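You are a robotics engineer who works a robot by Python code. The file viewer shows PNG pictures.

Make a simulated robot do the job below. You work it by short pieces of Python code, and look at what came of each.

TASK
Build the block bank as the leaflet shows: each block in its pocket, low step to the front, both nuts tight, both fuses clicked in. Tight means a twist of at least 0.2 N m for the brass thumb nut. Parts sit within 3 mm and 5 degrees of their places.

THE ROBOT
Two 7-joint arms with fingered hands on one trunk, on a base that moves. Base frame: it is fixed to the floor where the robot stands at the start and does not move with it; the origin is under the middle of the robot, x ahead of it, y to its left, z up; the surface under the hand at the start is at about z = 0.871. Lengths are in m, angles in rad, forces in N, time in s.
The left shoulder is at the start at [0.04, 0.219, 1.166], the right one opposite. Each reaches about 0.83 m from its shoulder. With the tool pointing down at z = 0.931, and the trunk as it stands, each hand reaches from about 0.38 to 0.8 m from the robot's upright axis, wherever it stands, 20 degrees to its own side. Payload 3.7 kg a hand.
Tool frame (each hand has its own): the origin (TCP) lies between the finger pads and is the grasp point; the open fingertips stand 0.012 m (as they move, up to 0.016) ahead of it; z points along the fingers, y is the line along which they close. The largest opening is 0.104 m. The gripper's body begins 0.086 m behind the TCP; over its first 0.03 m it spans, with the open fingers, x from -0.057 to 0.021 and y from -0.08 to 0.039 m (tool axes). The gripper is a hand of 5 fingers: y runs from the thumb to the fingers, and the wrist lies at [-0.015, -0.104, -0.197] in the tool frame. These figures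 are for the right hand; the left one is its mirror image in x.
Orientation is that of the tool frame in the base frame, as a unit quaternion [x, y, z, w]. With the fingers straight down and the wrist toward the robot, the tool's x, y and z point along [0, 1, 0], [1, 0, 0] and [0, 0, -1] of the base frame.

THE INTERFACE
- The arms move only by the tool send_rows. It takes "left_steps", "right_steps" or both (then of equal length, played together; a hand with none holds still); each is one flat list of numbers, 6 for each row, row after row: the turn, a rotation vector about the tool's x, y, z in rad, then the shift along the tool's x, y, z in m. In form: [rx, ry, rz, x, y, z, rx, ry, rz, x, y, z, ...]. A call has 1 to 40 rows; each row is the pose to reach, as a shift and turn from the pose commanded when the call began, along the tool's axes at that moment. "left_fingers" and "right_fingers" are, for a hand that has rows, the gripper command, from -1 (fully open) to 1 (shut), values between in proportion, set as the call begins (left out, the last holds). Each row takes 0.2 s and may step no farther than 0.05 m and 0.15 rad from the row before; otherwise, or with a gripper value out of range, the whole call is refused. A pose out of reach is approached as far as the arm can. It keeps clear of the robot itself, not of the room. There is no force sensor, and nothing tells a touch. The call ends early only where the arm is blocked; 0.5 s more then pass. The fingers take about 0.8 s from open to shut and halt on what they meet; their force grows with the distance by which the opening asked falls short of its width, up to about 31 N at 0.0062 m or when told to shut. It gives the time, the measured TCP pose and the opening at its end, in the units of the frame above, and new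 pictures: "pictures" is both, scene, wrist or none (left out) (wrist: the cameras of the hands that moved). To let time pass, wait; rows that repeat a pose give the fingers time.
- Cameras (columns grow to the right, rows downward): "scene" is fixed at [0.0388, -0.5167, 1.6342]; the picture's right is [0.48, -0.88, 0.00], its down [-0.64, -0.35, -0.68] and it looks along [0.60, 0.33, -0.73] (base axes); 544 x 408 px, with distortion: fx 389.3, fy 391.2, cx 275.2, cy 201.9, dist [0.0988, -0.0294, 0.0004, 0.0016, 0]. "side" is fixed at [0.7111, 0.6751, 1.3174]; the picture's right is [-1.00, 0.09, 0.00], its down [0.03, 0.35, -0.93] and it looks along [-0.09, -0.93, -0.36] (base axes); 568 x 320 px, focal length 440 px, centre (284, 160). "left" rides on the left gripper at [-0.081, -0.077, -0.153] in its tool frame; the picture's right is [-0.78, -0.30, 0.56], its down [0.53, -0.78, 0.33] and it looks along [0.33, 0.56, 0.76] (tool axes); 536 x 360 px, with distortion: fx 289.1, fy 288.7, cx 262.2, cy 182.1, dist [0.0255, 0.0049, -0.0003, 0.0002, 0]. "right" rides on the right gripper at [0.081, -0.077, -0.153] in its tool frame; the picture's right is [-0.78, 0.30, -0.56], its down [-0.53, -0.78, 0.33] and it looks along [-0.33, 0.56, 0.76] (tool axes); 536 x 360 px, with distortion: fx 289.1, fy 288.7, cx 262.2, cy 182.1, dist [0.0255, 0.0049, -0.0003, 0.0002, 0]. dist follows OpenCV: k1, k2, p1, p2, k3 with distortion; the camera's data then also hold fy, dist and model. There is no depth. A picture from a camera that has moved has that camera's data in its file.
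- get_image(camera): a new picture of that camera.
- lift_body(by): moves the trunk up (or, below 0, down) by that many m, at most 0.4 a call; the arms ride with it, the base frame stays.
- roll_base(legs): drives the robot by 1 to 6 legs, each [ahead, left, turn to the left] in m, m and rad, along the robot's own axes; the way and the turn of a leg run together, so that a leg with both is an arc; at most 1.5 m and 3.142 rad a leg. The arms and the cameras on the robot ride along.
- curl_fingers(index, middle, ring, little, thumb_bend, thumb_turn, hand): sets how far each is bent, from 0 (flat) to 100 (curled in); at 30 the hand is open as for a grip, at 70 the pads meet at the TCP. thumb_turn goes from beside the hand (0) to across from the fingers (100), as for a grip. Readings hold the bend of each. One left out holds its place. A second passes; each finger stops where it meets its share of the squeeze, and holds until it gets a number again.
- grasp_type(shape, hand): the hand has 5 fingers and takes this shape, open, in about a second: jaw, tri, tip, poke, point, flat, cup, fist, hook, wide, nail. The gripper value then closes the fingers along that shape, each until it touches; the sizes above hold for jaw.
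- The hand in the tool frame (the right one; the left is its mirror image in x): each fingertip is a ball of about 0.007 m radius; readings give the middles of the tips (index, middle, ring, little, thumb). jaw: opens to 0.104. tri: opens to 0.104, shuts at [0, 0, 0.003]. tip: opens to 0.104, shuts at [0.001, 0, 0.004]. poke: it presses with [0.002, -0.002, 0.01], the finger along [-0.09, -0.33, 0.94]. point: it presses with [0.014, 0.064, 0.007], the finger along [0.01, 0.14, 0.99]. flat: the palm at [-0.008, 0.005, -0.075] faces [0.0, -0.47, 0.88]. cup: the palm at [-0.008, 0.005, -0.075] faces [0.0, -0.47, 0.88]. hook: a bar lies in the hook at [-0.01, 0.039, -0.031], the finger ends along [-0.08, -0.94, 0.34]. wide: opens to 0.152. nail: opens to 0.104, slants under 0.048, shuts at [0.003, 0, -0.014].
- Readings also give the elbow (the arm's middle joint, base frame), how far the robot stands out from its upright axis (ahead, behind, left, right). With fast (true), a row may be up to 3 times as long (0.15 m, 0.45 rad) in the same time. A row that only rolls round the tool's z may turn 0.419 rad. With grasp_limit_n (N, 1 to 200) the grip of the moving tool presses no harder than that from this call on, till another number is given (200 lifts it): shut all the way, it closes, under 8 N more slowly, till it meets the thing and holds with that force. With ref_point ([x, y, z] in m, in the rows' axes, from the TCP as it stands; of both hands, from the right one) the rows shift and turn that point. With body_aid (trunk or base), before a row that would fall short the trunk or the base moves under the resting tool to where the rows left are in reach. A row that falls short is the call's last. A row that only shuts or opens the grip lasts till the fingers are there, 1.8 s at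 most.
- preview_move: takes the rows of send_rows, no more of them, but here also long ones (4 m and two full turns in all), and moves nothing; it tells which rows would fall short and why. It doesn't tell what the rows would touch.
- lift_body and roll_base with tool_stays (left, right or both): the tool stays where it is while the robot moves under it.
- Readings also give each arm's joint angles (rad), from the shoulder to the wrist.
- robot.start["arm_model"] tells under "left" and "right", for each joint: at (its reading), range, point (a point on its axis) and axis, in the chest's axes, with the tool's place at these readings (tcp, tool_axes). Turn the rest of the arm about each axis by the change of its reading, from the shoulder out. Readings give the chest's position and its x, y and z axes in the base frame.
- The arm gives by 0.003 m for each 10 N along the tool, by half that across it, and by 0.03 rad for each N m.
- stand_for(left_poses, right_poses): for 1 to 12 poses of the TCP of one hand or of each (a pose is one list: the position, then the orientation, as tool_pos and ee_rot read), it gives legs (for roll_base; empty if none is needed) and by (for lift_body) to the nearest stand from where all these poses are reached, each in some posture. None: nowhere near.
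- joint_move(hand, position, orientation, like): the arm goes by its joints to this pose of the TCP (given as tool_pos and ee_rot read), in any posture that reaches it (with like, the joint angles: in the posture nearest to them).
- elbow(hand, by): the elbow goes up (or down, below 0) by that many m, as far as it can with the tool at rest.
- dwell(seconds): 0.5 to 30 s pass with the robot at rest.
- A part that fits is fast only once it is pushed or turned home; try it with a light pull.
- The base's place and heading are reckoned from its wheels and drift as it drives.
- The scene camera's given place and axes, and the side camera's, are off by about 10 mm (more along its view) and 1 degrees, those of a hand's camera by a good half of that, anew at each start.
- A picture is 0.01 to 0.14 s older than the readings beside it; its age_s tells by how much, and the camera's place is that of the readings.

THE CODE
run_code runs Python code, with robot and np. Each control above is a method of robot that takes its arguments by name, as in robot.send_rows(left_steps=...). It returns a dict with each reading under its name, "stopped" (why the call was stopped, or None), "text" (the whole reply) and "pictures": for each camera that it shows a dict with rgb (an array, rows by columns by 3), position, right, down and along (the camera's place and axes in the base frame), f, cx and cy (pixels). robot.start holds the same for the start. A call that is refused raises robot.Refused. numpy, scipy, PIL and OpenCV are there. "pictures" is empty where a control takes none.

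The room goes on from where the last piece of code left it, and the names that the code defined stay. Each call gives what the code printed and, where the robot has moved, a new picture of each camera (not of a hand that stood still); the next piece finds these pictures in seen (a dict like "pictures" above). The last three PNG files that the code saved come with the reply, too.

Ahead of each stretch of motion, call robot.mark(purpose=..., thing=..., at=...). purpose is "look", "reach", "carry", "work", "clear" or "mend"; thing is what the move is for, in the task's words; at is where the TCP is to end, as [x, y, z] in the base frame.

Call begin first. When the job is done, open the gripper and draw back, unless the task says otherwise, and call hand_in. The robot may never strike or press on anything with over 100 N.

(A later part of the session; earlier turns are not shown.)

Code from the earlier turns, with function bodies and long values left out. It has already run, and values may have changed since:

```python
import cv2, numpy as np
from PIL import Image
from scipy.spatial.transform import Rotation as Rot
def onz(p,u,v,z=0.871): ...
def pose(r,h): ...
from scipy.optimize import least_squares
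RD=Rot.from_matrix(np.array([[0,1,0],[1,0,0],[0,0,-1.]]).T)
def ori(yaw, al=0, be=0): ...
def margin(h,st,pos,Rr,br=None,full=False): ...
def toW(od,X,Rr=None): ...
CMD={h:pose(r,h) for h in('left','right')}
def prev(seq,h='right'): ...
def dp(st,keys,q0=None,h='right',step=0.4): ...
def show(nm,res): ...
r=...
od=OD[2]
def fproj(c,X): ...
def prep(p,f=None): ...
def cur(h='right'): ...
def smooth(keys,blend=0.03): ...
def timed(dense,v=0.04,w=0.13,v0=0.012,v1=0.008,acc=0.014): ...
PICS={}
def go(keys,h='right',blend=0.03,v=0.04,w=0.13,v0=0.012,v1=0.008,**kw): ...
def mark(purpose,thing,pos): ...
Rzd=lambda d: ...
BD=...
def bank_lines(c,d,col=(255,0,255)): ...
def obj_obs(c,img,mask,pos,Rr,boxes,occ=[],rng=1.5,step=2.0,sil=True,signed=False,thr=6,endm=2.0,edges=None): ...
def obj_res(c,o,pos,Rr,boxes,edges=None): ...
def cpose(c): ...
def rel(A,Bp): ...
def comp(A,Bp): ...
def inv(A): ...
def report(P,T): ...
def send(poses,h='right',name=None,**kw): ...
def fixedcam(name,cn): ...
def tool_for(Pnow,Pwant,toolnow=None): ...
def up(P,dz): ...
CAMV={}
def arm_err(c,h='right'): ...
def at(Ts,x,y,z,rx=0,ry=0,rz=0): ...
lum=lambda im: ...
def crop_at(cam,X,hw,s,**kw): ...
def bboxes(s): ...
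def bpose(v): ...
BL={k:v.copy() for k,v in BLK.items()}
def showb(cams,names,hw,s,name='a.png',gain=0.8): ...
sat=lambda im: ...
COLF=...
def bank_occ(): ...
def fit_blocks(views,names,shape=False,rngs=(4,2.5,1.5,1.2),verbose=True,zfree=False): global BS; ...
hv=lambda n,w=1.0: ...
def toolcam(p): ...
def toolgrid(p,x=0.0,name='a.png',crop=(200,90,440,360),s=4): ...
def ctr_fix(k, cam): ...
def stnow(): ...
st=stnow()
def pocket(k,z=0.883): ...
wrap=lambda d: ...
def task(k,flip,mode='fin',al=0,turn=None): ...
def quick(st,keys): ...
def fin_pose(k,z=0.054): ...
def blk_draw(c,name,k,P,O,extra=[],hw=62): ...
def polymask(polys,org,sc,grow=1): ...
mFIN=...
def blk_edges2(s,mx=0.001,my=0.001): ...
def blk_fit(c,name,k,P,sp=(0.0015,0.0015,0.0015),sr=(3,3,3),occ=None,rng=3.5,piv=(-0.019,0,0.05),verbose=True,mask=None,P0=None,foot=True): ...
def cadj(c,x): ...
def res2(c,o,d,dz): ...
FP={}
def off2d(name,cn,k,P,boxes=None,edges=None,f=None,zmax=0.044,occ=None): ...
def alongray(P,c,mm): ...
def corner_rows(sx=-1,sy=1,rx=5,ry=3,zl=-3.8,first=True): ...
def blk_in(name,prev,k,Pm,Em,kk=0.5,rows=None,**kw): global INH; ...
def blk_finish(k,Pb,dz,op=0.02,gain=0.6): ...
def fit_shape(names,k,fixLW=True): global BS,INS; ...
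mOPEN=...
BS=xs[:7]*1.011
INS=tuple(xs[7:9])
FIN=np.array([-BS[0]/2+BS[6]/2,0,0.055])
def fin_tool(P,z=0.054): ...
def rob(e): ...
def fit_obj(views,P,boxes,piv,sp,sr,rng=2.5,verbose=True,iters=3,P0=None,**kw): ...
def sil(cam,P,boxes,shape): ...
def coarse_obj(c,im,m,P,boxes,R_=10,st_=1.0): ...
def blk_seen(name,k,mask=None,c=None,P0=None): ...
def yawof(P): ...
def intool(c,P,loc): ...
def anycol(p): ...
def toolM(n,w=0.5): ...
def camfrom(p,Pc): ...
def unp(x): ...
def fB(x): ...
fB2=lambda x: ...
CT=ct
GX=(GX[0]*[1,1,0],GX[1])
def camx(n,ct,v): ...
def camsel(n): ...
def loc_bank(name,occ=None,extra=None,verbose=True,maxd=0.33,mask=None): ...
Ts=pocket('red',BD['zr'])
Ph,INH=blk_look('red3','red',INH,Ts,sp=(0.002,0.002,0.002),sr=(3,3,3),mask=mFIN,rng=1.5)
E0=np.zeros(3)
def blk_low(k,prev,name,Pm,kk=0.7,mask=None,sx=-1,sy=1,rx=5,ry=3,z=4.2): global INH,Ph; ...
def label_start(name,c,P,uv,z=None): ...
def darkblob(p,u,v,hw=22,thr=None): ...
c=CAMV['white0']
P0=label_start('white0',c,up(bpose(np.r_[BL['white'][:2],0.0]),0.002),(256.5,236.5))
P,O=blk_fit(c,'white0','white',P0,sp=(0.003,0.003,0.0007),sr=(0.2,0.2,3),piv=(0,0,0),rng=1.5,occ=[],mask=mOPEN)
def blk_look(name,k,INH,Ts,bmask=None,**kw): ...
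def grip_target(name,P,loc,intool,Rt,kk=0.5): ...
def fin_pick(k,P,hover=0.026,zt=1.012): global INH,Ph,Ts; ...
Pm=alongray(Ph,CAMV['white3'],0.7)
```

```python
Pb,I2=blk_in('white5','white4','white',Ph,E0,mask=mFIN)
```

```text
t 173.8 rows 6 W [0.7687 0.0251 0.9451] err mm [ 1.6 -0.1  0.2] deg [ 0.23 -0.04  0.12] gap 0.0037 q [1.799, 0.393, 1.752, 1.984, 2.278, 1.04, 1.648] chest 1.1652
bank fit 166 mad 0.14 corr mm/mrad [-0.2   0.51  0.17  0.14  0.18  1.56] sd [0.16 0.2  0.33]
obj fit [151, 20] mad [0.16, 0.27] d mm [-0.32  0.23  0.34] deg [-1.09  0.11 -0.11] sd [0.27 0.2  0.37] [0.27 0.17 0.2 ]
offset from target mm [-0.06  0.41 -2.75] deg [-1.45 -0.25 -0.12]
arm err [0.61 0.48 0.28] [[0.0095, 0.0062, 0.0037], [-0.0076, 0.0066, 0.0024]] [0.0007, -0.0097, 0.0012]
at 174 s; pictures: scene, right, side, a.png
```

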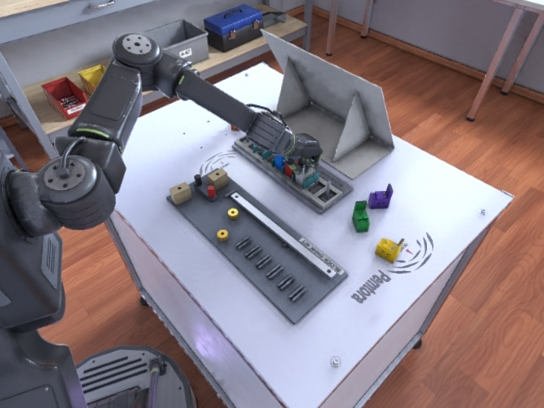

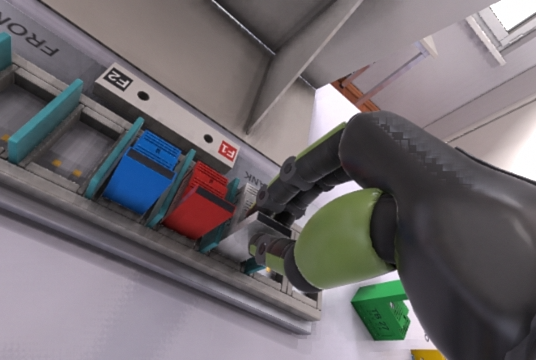

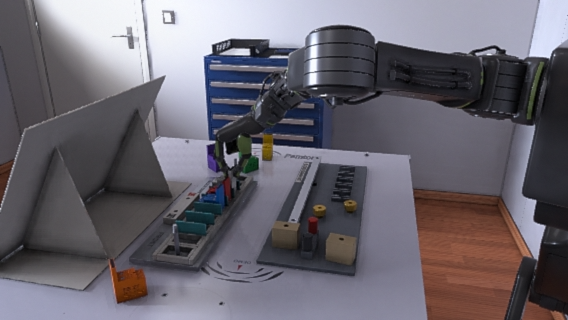

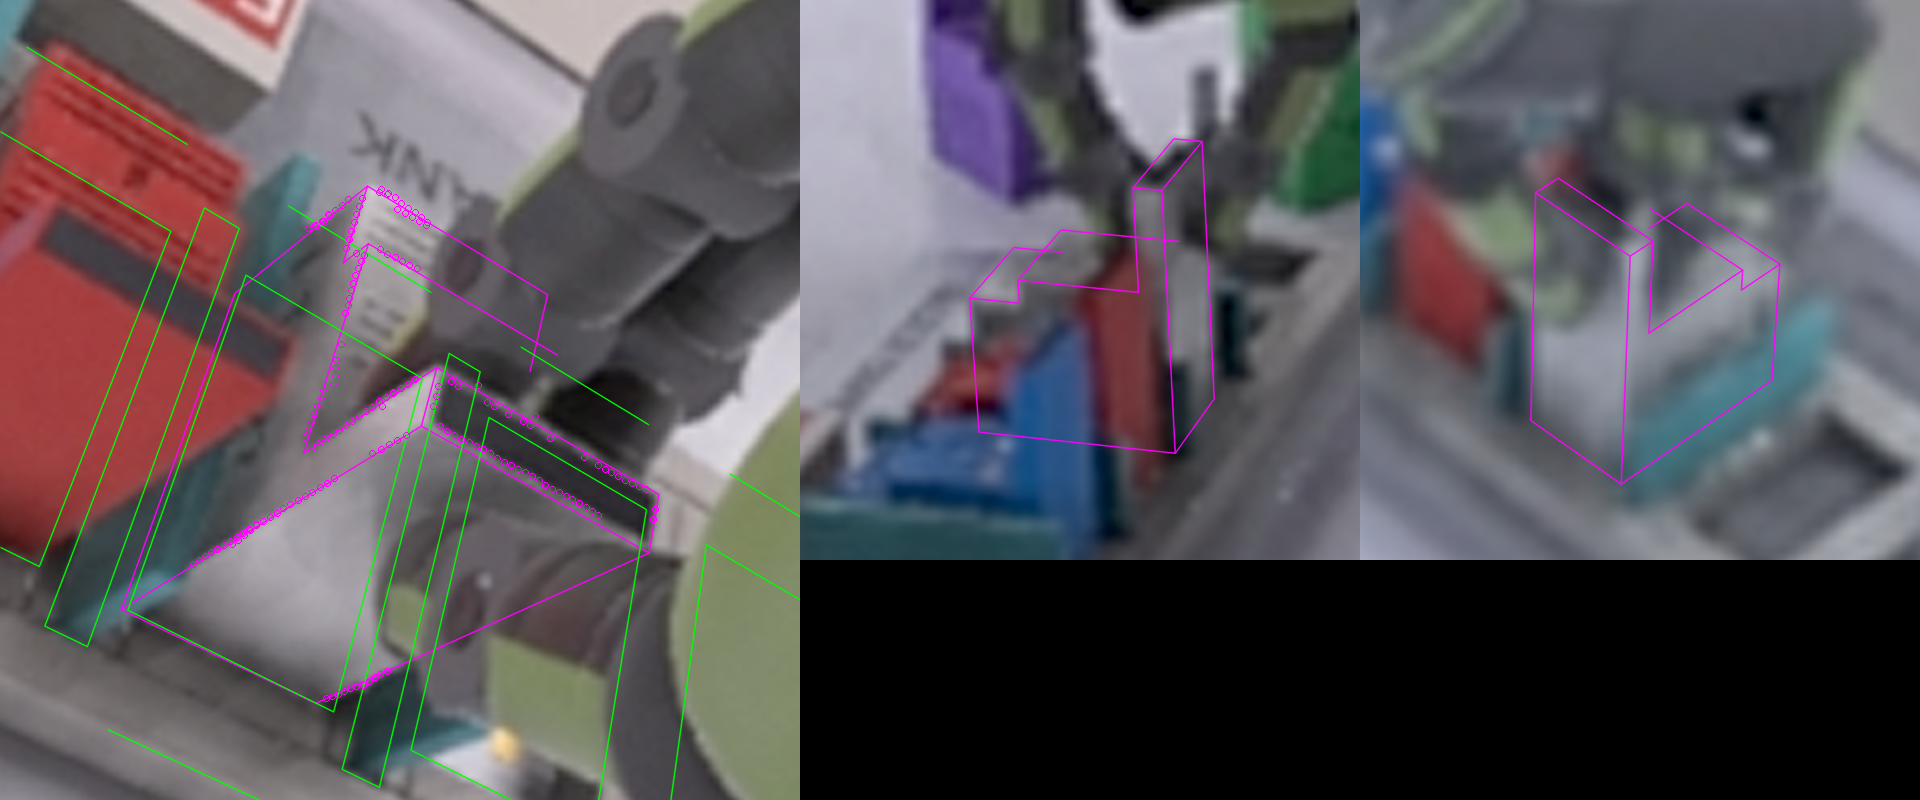

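```python
blk_finish('white',Pb,0.0077)
def task2(k,y0,al0,al1):
    P=bpose(BL[k]);Q=pocket(k);a=P[0]+P[1].apply(FIN);b=Q[0]+Q[1].apply(FIN)
    return [np.r_[a,y0,al0],np.r_[a[:2],1.0,y0,al0],np.r_[b[:2],1.012,180,al1],np.r_[b,180,al1]]
Y0={'green':54.2,'yellow':277.8,'purple':319.4,'orange':38.6}
for zc in(1.165,1.225):
    for al in(0,4,8):
        print('zc',zc,'al',al)
        for k in Y0:show('  '+k,{f_:v for f_,v in dp((*st[:3],zc),task2(k,Y0[k],0,al)).items() if f_[2]=='p'})
```

```text
t 174.8 rows 2 W [0.7673 0.0243 0.9392] err mm [ 0.2 -0.7  2. ] deg [ 0.07 -0.06  0.11] gap 0.0037 q [1.785, 0.398, 1.773, 1.983, 2.302, 1.037, 1.634] chest 1.1652
t 176.1 rows 1 W [0.7672 0.0246 0.9389] err mm [ 0.1 -0.4  1.7] deg [ 0.07 -0.06  0.11] gap 0.0222 q [1.785, 0.398, 1.775, 1.984, 2.304, 1.037, 1.634] chest 1.1652
zc 1.165 al 0
  green 
  yellow 
  purple 
  orange 
zc 1.165 al 4
  green 
  yellow B-p 0.12 -> B+p | A+p 0.10 -> A+p
  purple A+p 0.01 -> A+p
  orange 
zc 1.165 al 8
  green B-p 0.11 -> B-p | A+p 0.10 -> A+p
  yellow B-p 0.26 -> B-p | A+p 0.23 -> A+p
  purple A+p 0.15 -> A+p | B-p 0.14 -> B+p
  orange 
zc 1.225 al 0
  green 
  yellow 
  purple 
  orange 
zc 1.225 al 4
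  green 
  yellow A+p 0.19 -> A+p
  purple A+p 0.11 -> A+p
  orange 
zc 1.225 al 8
  green B-p 0.14 -> B-p | A+p 0.14 -> A+p
  yellow A+p 0.30 -> A+p | B-p 0.04 -> B+p
  purple A+p 0.24 -> A+p | B-p 0.07 -> A-p
  orange A+p 0.06 -> A+p
at 176 s; pictures: scene, right, side
```

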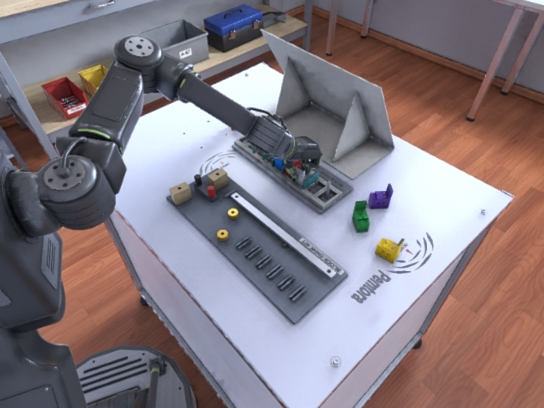

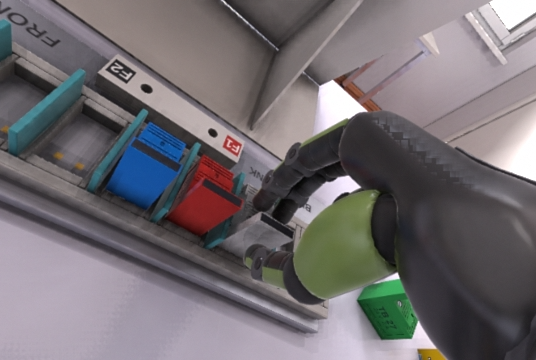

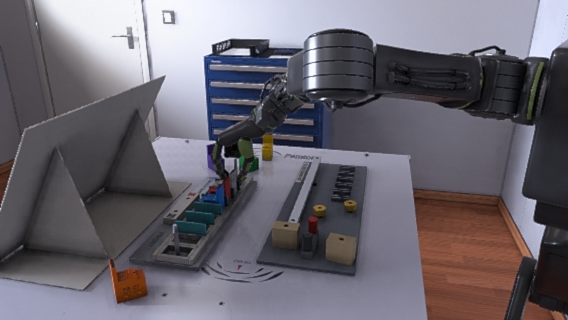

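```python
z0=r['chest position'][2];p0,R0_=cur()
mark('clear','white block',p0+[0,0,0.055])
r=robot.lift_body(by=0.055);dz=r['chest position'][2]-z0;print(dz,r['stopped'],r['chest position'],r['robot x, y, heading'])
CMD['right']=(np.array(CMD['right'][0])+[0,0,dz],CMD['right'][1]);print(toW(od,*pose(r,'right'))[0]-cur()[0])
st=stnow()
def fin_tool(P,yaw,z=0.054): return (P[0]+P[1].apply([FIN[0],0,z]),ori(yaw))
G=fin_tool(bpose(BL['green']),54.2)
mark('reach','green block',G[0])
go([(np.r_[G[0][:2],0.982],G[1]),up(G,0.028)],blend=0.025,v0=0.012,v1=0.008,name='green0')
P=blk_seen('green0','green',mask=mOPEN)
```

```text
0.054300000000000015 None [0.0771, 0.0929, 1.2195] [0.0746, 0.0915, 0.855]
[-0.0006 -0.0007 -0.0006]
t 180.1 rows 11 W [ 0.7967 -0.1477  0.9535] err mm [0.3 1.1 0.5] deg [ 0.13  0.09 -0.03] gap 0.0222 q [1.702, 1.326, 1.805, 0.908, 1.899, 1.606, 1.077] chest 1.2197
obj fit [267, 212] mad [0.25, 0.21] d mm [-0.57  0.3   2.09] deg [ 0.03 -0.34 -0.06] sd [0.08 0.1  0.27] [0.11 0.12 0.14]
offset from target mm [-0.57  0.3   2.09] deg [ 0.03 -0.34 -0.06]
arm err [0.17 0.56 0.25]
at 180 s; pictures: scene, right, left, side, a.png
```

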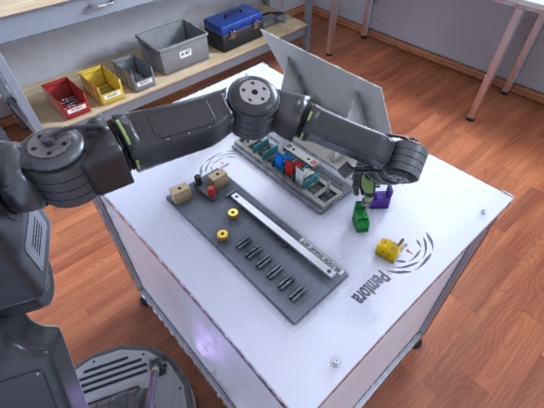

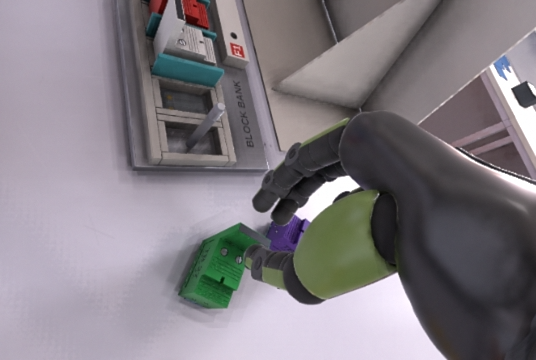

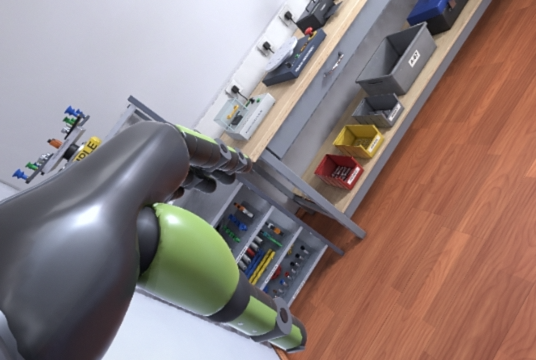

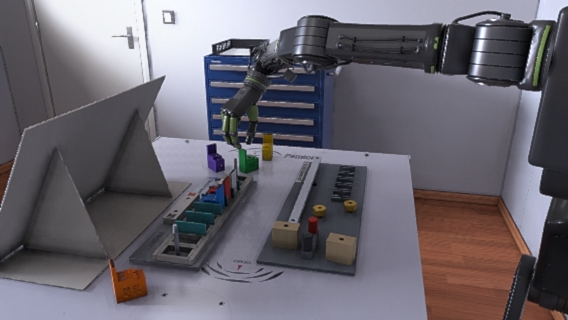

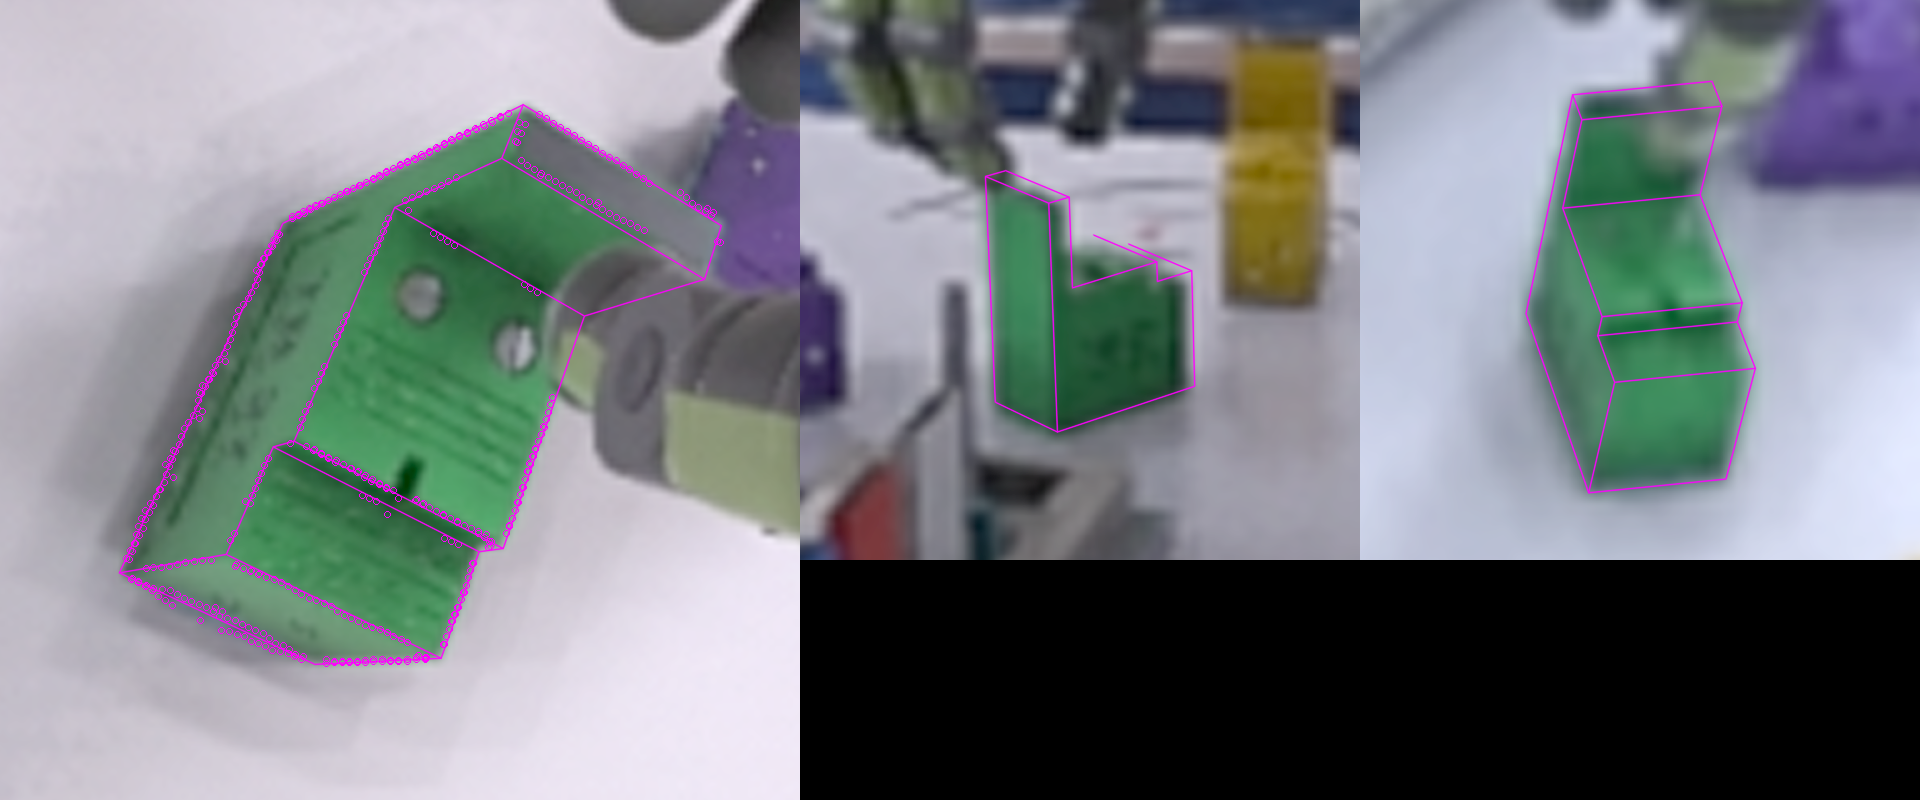

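```python
c=loc_bank('green0',mask=mOPEN)
for n,k,cam,Pp in(('green0','green',c,P),('white0','green',CAMV['white0'],P),('white0','purple',CAMV['white0'],bpose(BL['purple'])),('white0','yellow',CAMV['white0'],bpose(BL['yellow']))):
    p=PICS[n]['right'];E=blk_edges2(BS,*INS);out=[]
    for im,silh in((prep(p,lum),False),(prep(p,COLF[k]),False),(prep(p,lum),True)):
        Q,O=fit_obj([(cam,im,mOPEN,[])],Pp,bboxes(BS),[0,0,0],[0.004]*3,[0.2,0.2,2],rng=1.3,signed=False,sil=silh,thr=7,step=1.2,endm=1.5,edges=E,verbose=False);out.append(round(Q[0][2]*1000-871,2))
    print(n,k,out)
```

```text
bank fit 135 mad 0.15 corr mm/mrad [-0.13  0.25  0.31  0.38 -0.1   0.27] sd [0.29 0.31 0.52]
green0 green [np.float64(3.26), np.float64(1.6), np.float64(3.25)]
white0 green [np.float64(2.54), np.float64(3.18), np.float64(2.41)]
white0 purple [np.float64(2.41), np.float64(1.73), np.float64(2.9)]
white0 yellow [np.float64(1.37), np.float64(1.2), np.float64(3.7)]
at 180 s; pictures: none, as the robot has not moved
```

```python
CAMV['green0']=c
items=[('green0','green',P,0.0004),('white0','green',bpose(BL['green']),0.001),('white0','purple',bpose(BL['purple']),0.001),('white0','yellow',bpose(BL['yellow']),0.001)]
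for n,k,Pp in(('blue0','blue',FP['blue0']),('red1','red',comp(GX,bpose([0.4199+0.0042,-0.2706-0.004,np.radians(-35)]))),('white1','white',bpose([0.8315,-0.2307,0.03]))):
    cm=camsel(n);CAMV[n]=cm;P0=coarse_obj(cm,COLF[k](cm['rgb'].astype(float)),mOPEN,Pp,bboxes(BS),6) if k!='white' else Pp
    Q,O=blk_fit(cm,n,k,Pp,sp=(0.005,0.005,0.005),sr=(0.3,0.3,2),piv=(0,0,0),P0=P0,mask=mOPEN,occ=[],rng=2,verbose=False);items.append((n,k,Q,0.001))
its=[]
for n,k,Pp,sg in items:
    Q,O=blk_fit(CAMV[n],n,k,Pp,sp=(0.004,0.004,0.004),sr=(0.3,0.3,2),piv=(0,0,0),mask=mOPEN,occ=[],rng=2,verbose=False);its.append((n,k,Q,sg))
def Eall(x):
    E=blk_edges2(x[:7],*x[7:9]);return E
x=np.r_[BS,INS,np.zeros(6*len(its))];x0=x.copy()
po=lambda x,i:comp(its[i][2],(x[9+6*i:12+6*i],Rot.from_rotvec(x[12+6*i:15+6*i])))
IM=[prep(PICS[n]['right'],lum) for n,_,_,_ in its]
for it in range(3):
    O=[obj_obs(CAMV[its[i][0]],IM[i],mOPEN,*po(x,i),bboxes(x[:7]),[],rng=1.2,step=1.2,sil=False,thr=7,endm=1.5,edges=Eall(x)) for i in range(len(its))]
    f=lambda x:np.concatenate([rob(obj_res(CAMV[its[i][0]],O[i],*po(x,i),None,Eall(x))/0.25)*0.3 for i in range(len(its))]+[[(po(x,i)[0][2]-0.871)/its[i][3],*(po(x,i)[1].apply([0,0,1])[:2]/0.004)] for i in range(len(its))]+[(x[:9]-x0[:9])/0.002])
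    x=least_squares(f,x,x_scale=0.001).x
print(np.round(x0[:9]*1000,2),np.round(x[:9]*1000,2))
for i,(n,k,Q,sg) in enumerate(its):
    e=obj_res(CAMV[n],O[i],*po(x,i),None,Eall(x));print(n,k,round(Q[0][2]*1000-871,2),round(po(x,i)[0][2]*1000-871,2),'mad',round(float(np.median(np.abs(e))),2))
xs2=x.copy()
```

```text
[45.5  26.8  32.74 38.22 62.93 11.49  6.48  0.57  0.35] [45.9  26.87 32.99 38.9  64.45 11.9   6.31  0.37  0.5 ]
green0 green 2.38 0.19 mad 0.14
white0 green 2.19 0.56 mad 0.11
white0 purple 2.04 -0.42 mad 0.13
white0 yellow 3.97 -0.11 mad 0.16
blue0 blue 0.23 -0.34 mad 0.14
red1 red 0.67 -0.45 mad 0.08
white1 white 0.8 -0.36 mad 0.1
at 180 s; pictures: none, as the robot has not moved
```

```python
BS=xs2[:7].copy();INS=tuple(xs2[7:9]);FIN=np.array([-BS[0]/2+BS[6]/2,0,0.055])
def fin_pickR(k,P,yaw,al=3,hover=0.026,zt=1.014,lean=(1.0,8.0,2.0),zp=0.052):
    global INH,Ts,Ph
    yw=yaw+wrap(yawof(P)+180-yaw)
    G=grip_target(k+'0',P,[FIN[0],0,zp],[0.001,-0.001,0.004],ori(yw,al))
    mark('reach',k+' block',G[0])
    go([up(G,0.016),G],blend=0.006,v=0.015,v0=0.01,v1=0.007,name=k+'1')
    c=camsel(k+'1');P1,O=blk_fit(c,k+'1',k,P,sp=(0.003,0.003,0.001),sr=(0.3,0.3,1),piv=(0,0,0),mask=mOPEN,occ=[],rng=2.5);it=intool(c,P1,[FIN[0],0,zp]);print('fin in tool',it)
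    if abs(it[0]-1)>4 or abs(it[1]+1)>4:blk_draw(c,k+'1',k,P1,O);raise RuntimeError('off')
    send([cur()],fing=1,limit=10,name=k+'2');print(r['right_fingertips'])
    I_=comp(CT,rel(cpose(c),P1));I_=(I_[0]+[0,-0.0008-it[1]/1000,-0.0004],I_[1])
    pv=np.array([FIN[0],0,zp]);I_=comp(comp(comp(I_,(pv,Rot.identity())),(np.zeros(3),Rot.from_rotvec(np.radians([lean[0],lean[1]-al,lean[2]])))),(-pv,Rot.identity()))
    INH=comp(inv(CT),I_);Ts=pocket(k,BD['zr'])
    T=comp(up(Ts,hover),inv(I_));p0,R0_=cur();print('tool at place',np.round((RD.inv()*Rzd(-180)*T[1]).as_euler('XYZ',degrees=True),1))
    mark('carry',k+' block',T[0]-[0,0,hover+0.011])
    go([(np.r_[p0[:2],zt],R0_),(np.r_[T[0][:2],zt],T[1]),T],blend=0.025,v0=0.008,v1=0.007,name=k+'3')
    Ph,INH=blk_look(k+'3',k,INH,Ts,sp=(0.0015,0.0015,0.0008),sr=(3,3,3),mask=mFIN,rng=4.5);print('fin in tool',intool(CAMV[k+'3'],Ph,[FIN[0],0,zp]))
P=blk_seen('green0','green',mask=mOPEN,c=CAMV['green0'])
fin_pickR('green',P,54.2)
```

```text
obj fit [272, 217] mad [0.13, 0.16] d mm [-1.29  0.75  0.19] deg [0.14 0.   0.32] sd [0.08 0.1  0.25] [0.1  0.11 0.13]
offset from target mm [-1.29  0.75  0.19] deg [0.14 0.   0.32]
arm err [0.04 0.81 0.56]
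t 181.2 rows 3 W [ 0.7994 -0.149   0.9257] err mm [ 0.2 -1.1 -1.2] deg [-0.18 -0.03  0.14] gap 0.0222 q [1.676, 1.346, 1.929, 0.853, 1.789, 1.499, 1.08] chest 1.2197
obj fit [328, 213] mad [0.17, 0.19] d mm [-0.03 -0.25 -0.31] deg [-0.06 -0.   -0.08] sd [0.06 0.09 0.22] [0.1  0.11 0.11]
fin in tool [ 1.8  -0.24  3.41]
t 182.7 rows 1 W [ 0.7987 -0.1481  0.9258] err mm [-0.5 -0.3 -1.1] deg [-0.18 -0.03  0.14] gap 0.0053 q [1.676, 1.347, 1.934, 0.852, 1.787, 1.497, 1.08] chest 1.2197
[[0.0091, 0.0068, 0.0042], [-0.0087, 0.006, 0.0039], [-0.0242, -0.0063, -0.0609], [-0.036, -0.0074, -0.0668], [0.0003, -0.0097, 0.0021]]
tool at place [8.  1.3 2.2]
t 187.6 rows 22 W [ 0.7652 -0.0145  0.9755] err mm [-0.1 -2.3 -0.1] deg [-0.1   0.09 -0.11] gap 0.004 q [1.824, 0.878, 1.878, 0.906, 0.866, 1.73, -0.487] chest 1.2195
bank fit 147 mad 0.12 corr mm/mrad [ 0.87  0.16 -0.06  0.36 -0.25  1.68] sd [0.18 0.19 0.44]
obj fit [271, 154] mad [0.18, 0.14] d mm [1.2  0.27 0.85] deg [-1.18 -6.74 -1.24] sd [0.07 0.12 0.3 ] [0.1  0.24 0.15]
offset from target mm [ 7.71 -2.18 29.31] deg [-1.21 -6.71 -1.2 ]
arm err [ 0.81 -0.97 -0.12] [[0.0091, 0.0063, 0.0037], [-0.0087, 0.006, 0.0039]] [0.0004, -0.0117, 0.0027]
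fin in tool [ 1.45 -1.86  2.4 ]
at 188 s; pictures: scene, right, side, a.png
```

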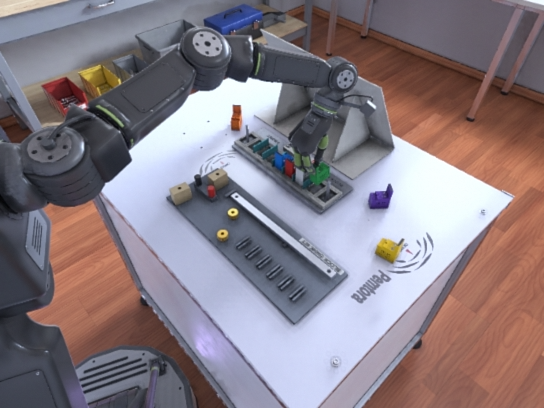

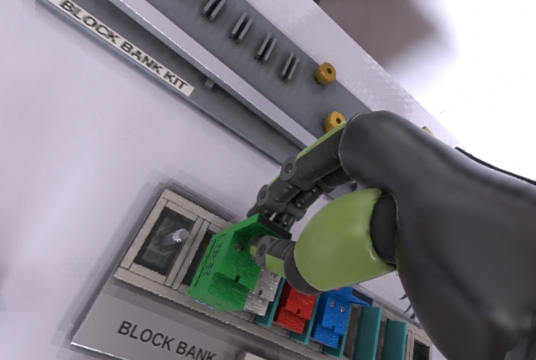

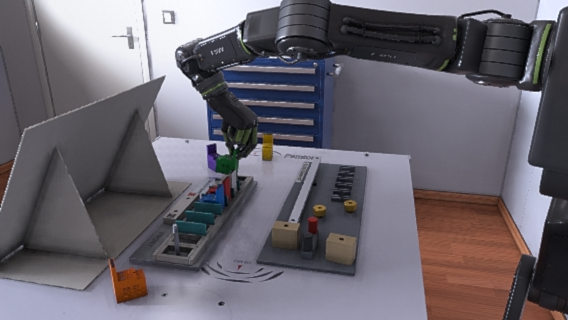

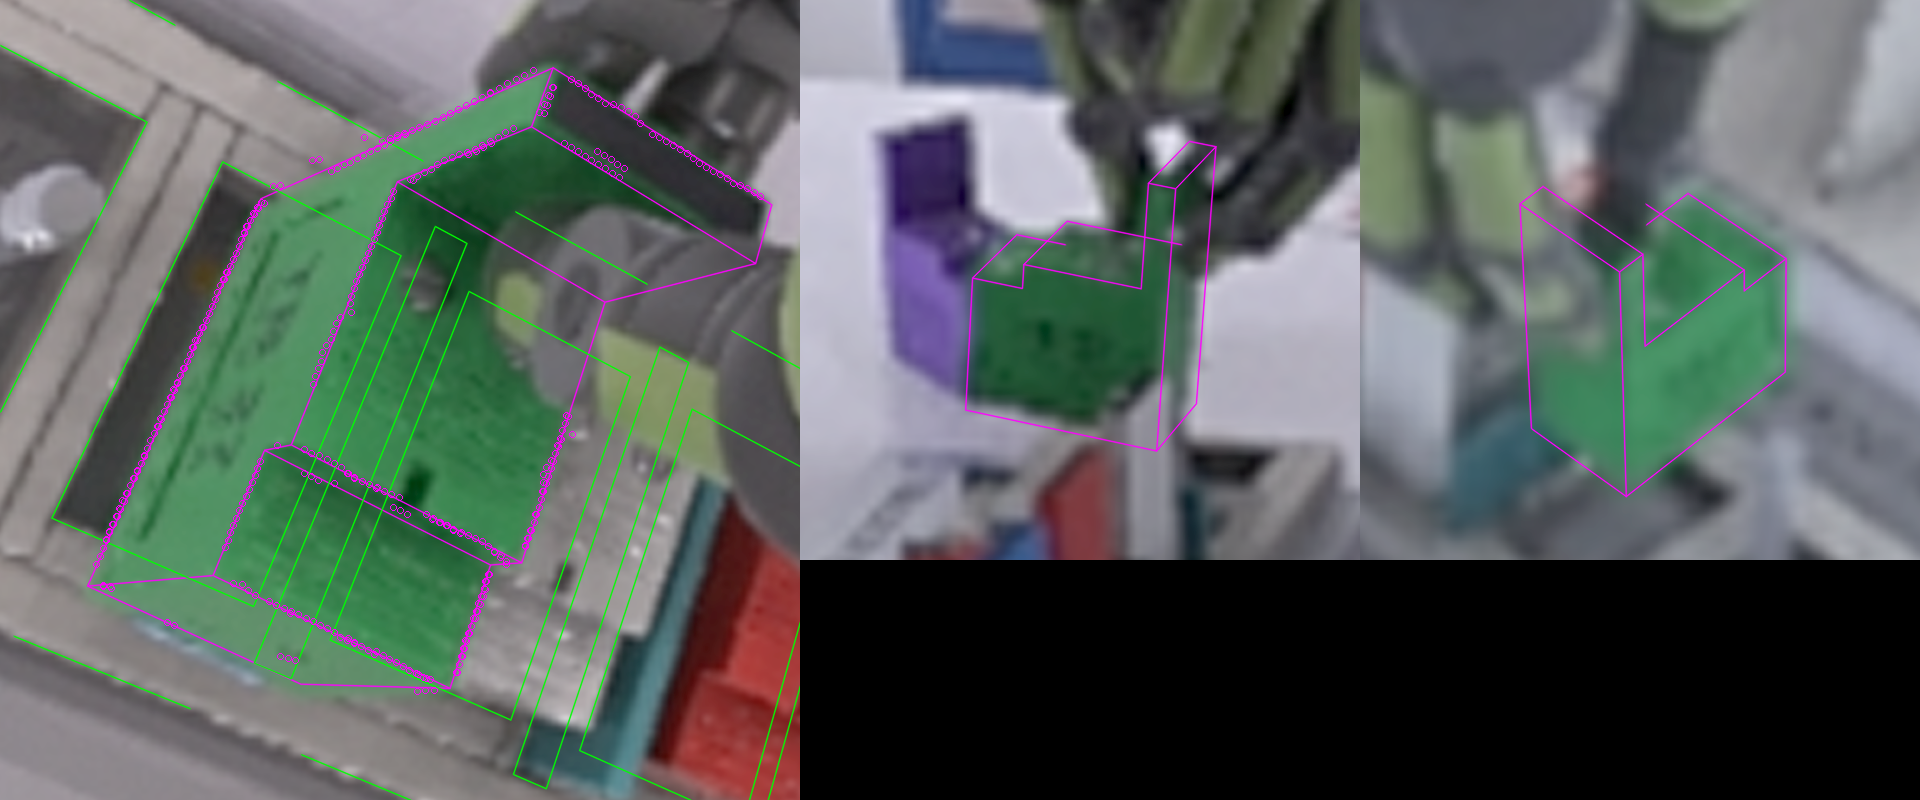

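```python
Ph,INH=blk_look('green3','green',INH,Ts,sp=(0.0015,0.0015,0.0008),sr=(3,3,3),mask=mFIN,rng=3);print(intool(CAMV['green3'],Ph,[FIN[0],0,0.052]))
for ry in(0,-2,-3,-4,-5,-6):
    for rx in(0,-4):
        seq=[tool_for(Ph,at(Ts,0,0,z,rx,ry)) for z in(18,4,-4,-10)]
        print(ry,rx,[round(margin('right',st,*s_,1),2) for s_ in seq],prev(timed(smooth([cur()]+seq,0.002),0.012)).split('\n')[0][:150])
```

```text
bank fit 146 mad 0.12 corr mm/mrad [ 0.87  0.17 -0.09  0.35 -0.26  1.55] sd [0.18 0.18 0.43]
obj fit [293, 221] mad [0.18, 0.13] d mm [-0.2   0.15 -0.2 ] deg [-0.04 -1.52 -0.7 ] sd [0.09 0.11 0.24] [0.09 0.12 0.12]
offset from target mm [ 8.79 -2.32 29.73] deg [-1.22 -8.23 -1.9 ]
arm err [ 0.81 -0.96 -0.15] [[0.0091, 0.0063, 0.0037], [-0.0087, 0.006, 0.0039]] [0.0004, -0.0117, 0.0027]
[ 1.29 -1.6   2.62]
0 0 [np.float64(0.14), np.float64(0.14), np.float64(0.14), np.float64(0.14)] every row is in reach
0 -4 [np.float64(0.16), np.float64(0.16), np.float64(0.16), np.float64(0.16)] every row is in reach
-2 0 [np.float64(0.25), np.float64(0.26), np.float64(0.24), np.float64(0.24)] every row is in reach
-2 -4 [np.float64(0.26), np.float64(0.26), np.float64(0.26), np.float64(0.25)] every row is in reach
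-3 0 [np.float64(0.3), np.float64(0.3), np.float64(0.3), np.float64(0.3)] every row is in reach
-3 -4 [np.float64(0.3), np.float64(0.3), np.float64(0.3), np.float64(0.29)] every row is in reach
-4 0 [np.float64(0.34), np.float64(0.35), np.float64(0.35), np.float64(0.35)] every row is in reach
-4 -4 [np.float64(0.35), np.float64(0.35), np.float64(0.35), np.float64(0.34)] every row is in reach
-5 0 [np.float64(0.38), np.float64(0.39), np.float64(0.4), np.float64(0.4)] every row is in reach
-5 -4 [np.float64(0.39), np.float64(0.4), np.float64(0.39), np.float64(0.39)] every row is in reach
-6 0 [np.float64(0.42), np.float64(0.44), np.float64(0.44), np.float64(0.44)] every row is in reach
-6 -4 [np.float64(0.43), np.float64(0.44), np.float64(0.44), np.float64(0.44)] every row is in reach
at 188 s; pictures: scene, side, a.png
```

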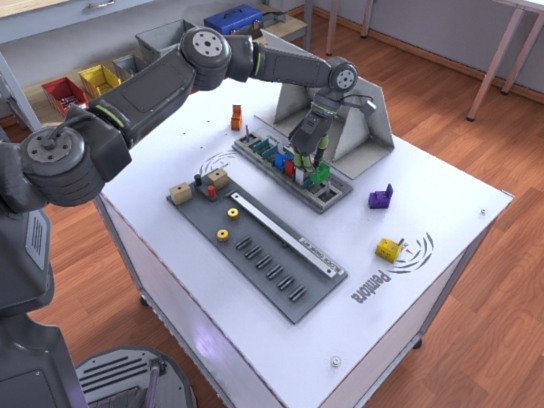

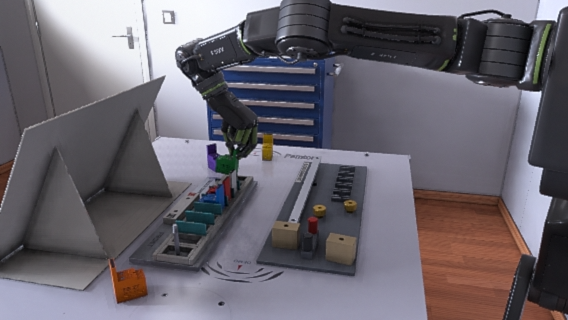

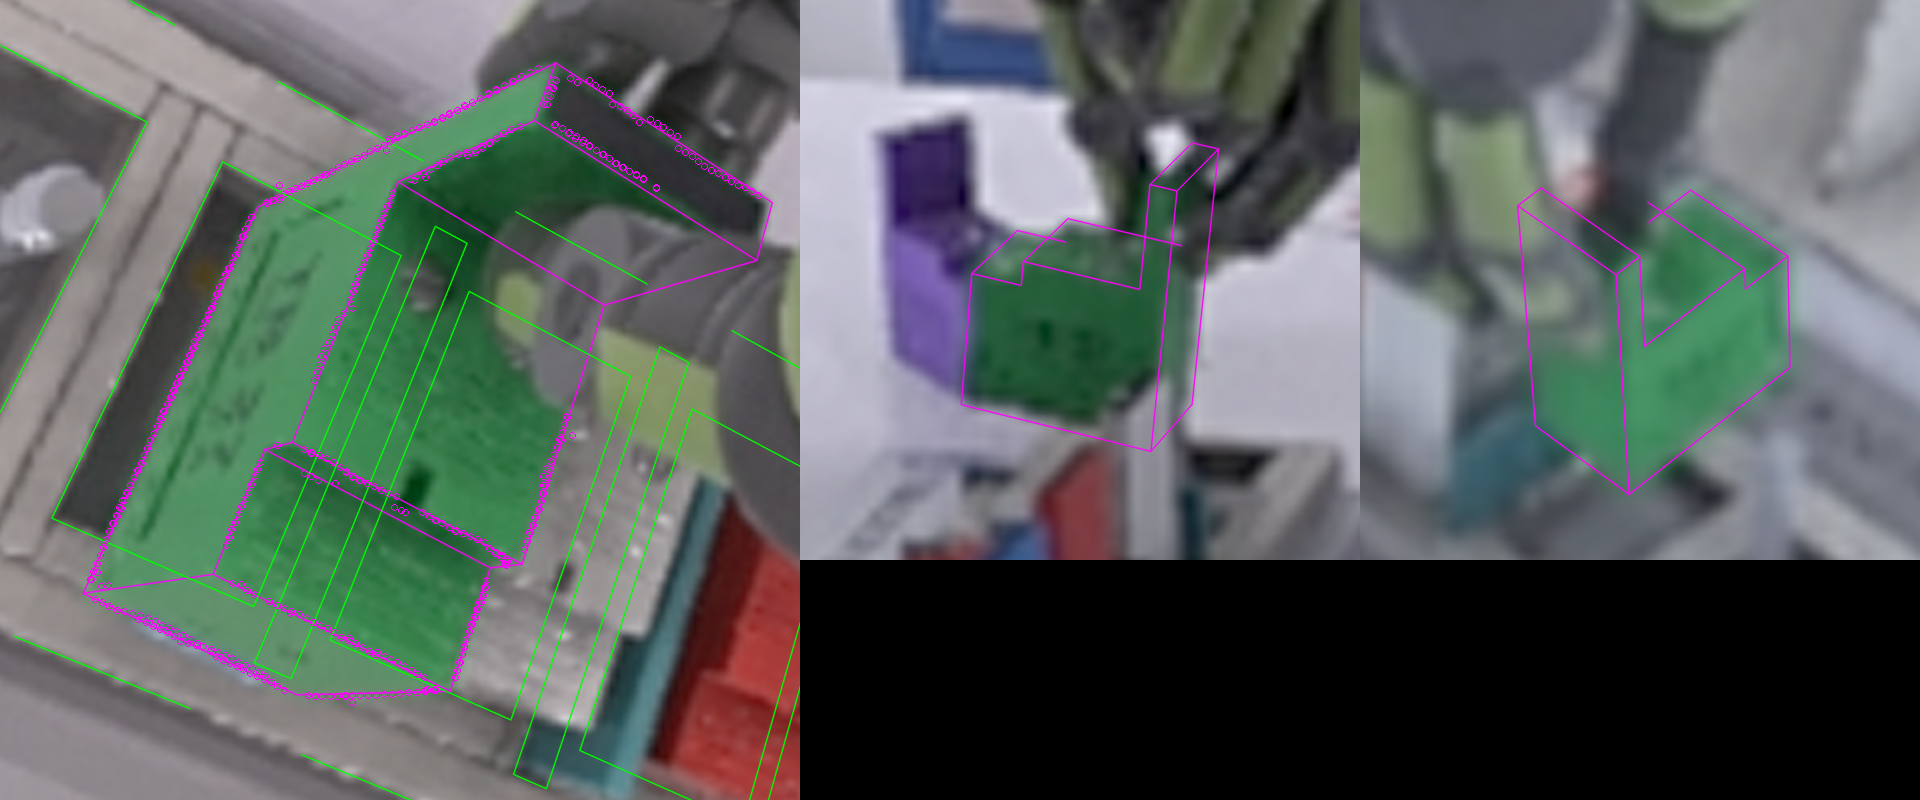

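```python
Pm=alongray(Ph,CAMV['green3'],0.3);report(Pm,Ts)
blk_low('green','green3','green4',Pm,rx=4,ry=3);print(intool(CAMV['green4'],Ph,[FIN[0],0,0.052]))
```

```text
offset from target mm [ 8.73 -2.19 29.43] deg [-1.22 -8.23 -1.9 ]
t 188.9 rows 4 W [ 0.764  -0.0108  0.9531] err mm [ 1.3 -1.2  0.5] deg [-0.32  0.06 -0.17] gap 0.004 q [1.679, 0.923, 1.993, 0.749, 0.838, 1.803, -0.408] chest 1.2195
bank fit 139 mad 0.12 corr mm/mrad [ 0.31  0.96 -0.17  0.36  0.09  0.72] sd [0.13 0.11 0.29]
obj fit [298, 217] mad [0.16, 0.16] d mm [ 0.09 -0.03  0.21] deg [ 0.02 -0.42  0.  ] sd [0.07 0.08 0.16] [0.09 0.1  0.12]
offset from target mm [ 1.95 -0.29  4.74] deg [-4.1  -3.42 -0.06]
arm err [0.97 0.35 0.1 ] [[0.0091, 0.0063, 0.0037], [-0.0087, 0.006, 0.0039]] [0.0004, -0.0117, 0.0027]
[ 1.19 -1.58  2.7 ]
at 189 s; pictures: scene, right, side, a.png
```

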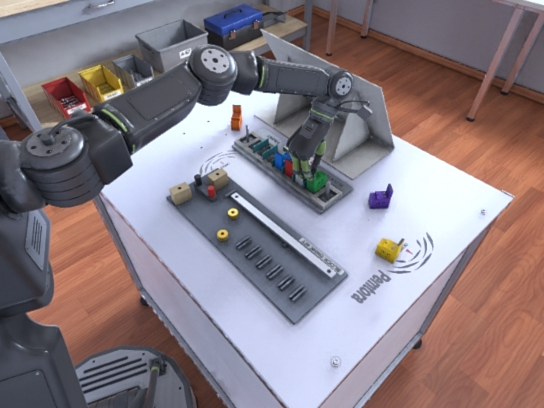

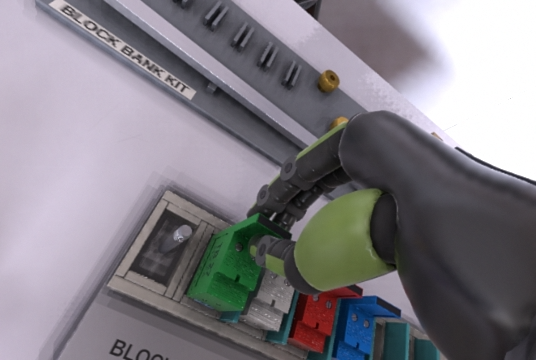

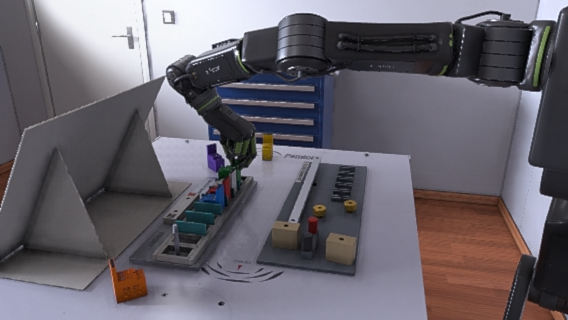

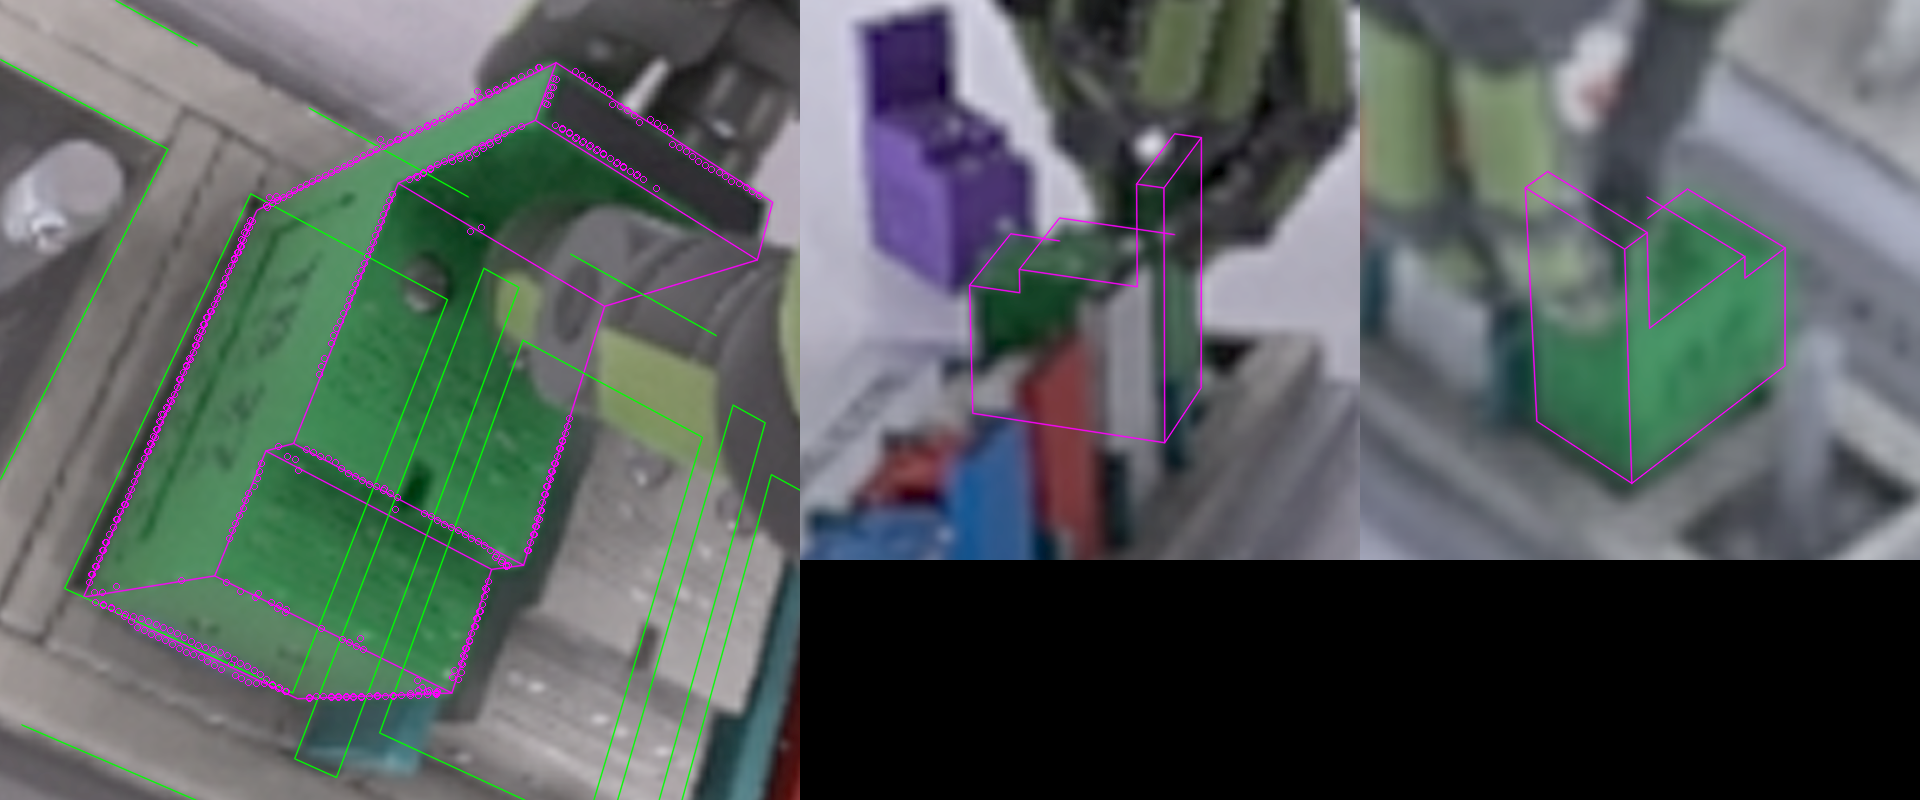

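```python
cs=fixedcam('green4','side');cc=fixedcam('green4','scene');T=cur();Wp=T[0]+T[1].apply([-0.015,-0.104,-0.197]);print(Wp,T[0]+T[1].apply(CT[0]))
def circ(cam,X,rad,col=(0,255,255)):
    q=fproj(cam,np.array([X]))[0];R_=rad*cam['f']/((X-cam['position'])@cam['along']);t=np.linspace(0,2*np.pi,25)
    pts=q+R_*np.c_[np.cos(t),np.sin(t)];return [(pts[i],pts[i+1],col) for i in range(24)]
ims=[]
for cam,hw in((cs,55),(cc,55)):
    L=circ(cam,Wp,0.035)+circ(cam,Wp,0.045)+circ(cam,T[0]+T[1].apply(CT[0]),0.02)+[(*fproj(cam,np.array([[0.944,-0.045,1.137],[0.944,0.377,1.137]])),(255,0,255))]
    ims.append(crop_at(cam,Wp,hw,8,lines=L,pts=fproj(cam,np.array([[0.944,Wp[1],1.137]])),gain=0.6,grid=0))
Image.fromarray(np.hstack(ims)).save('a.png')
```

```text
[0.8571 0.0181 1.153 ] [ 0.8354 -0.0786  1.1092]
at 189 s; pictures: a.png
```

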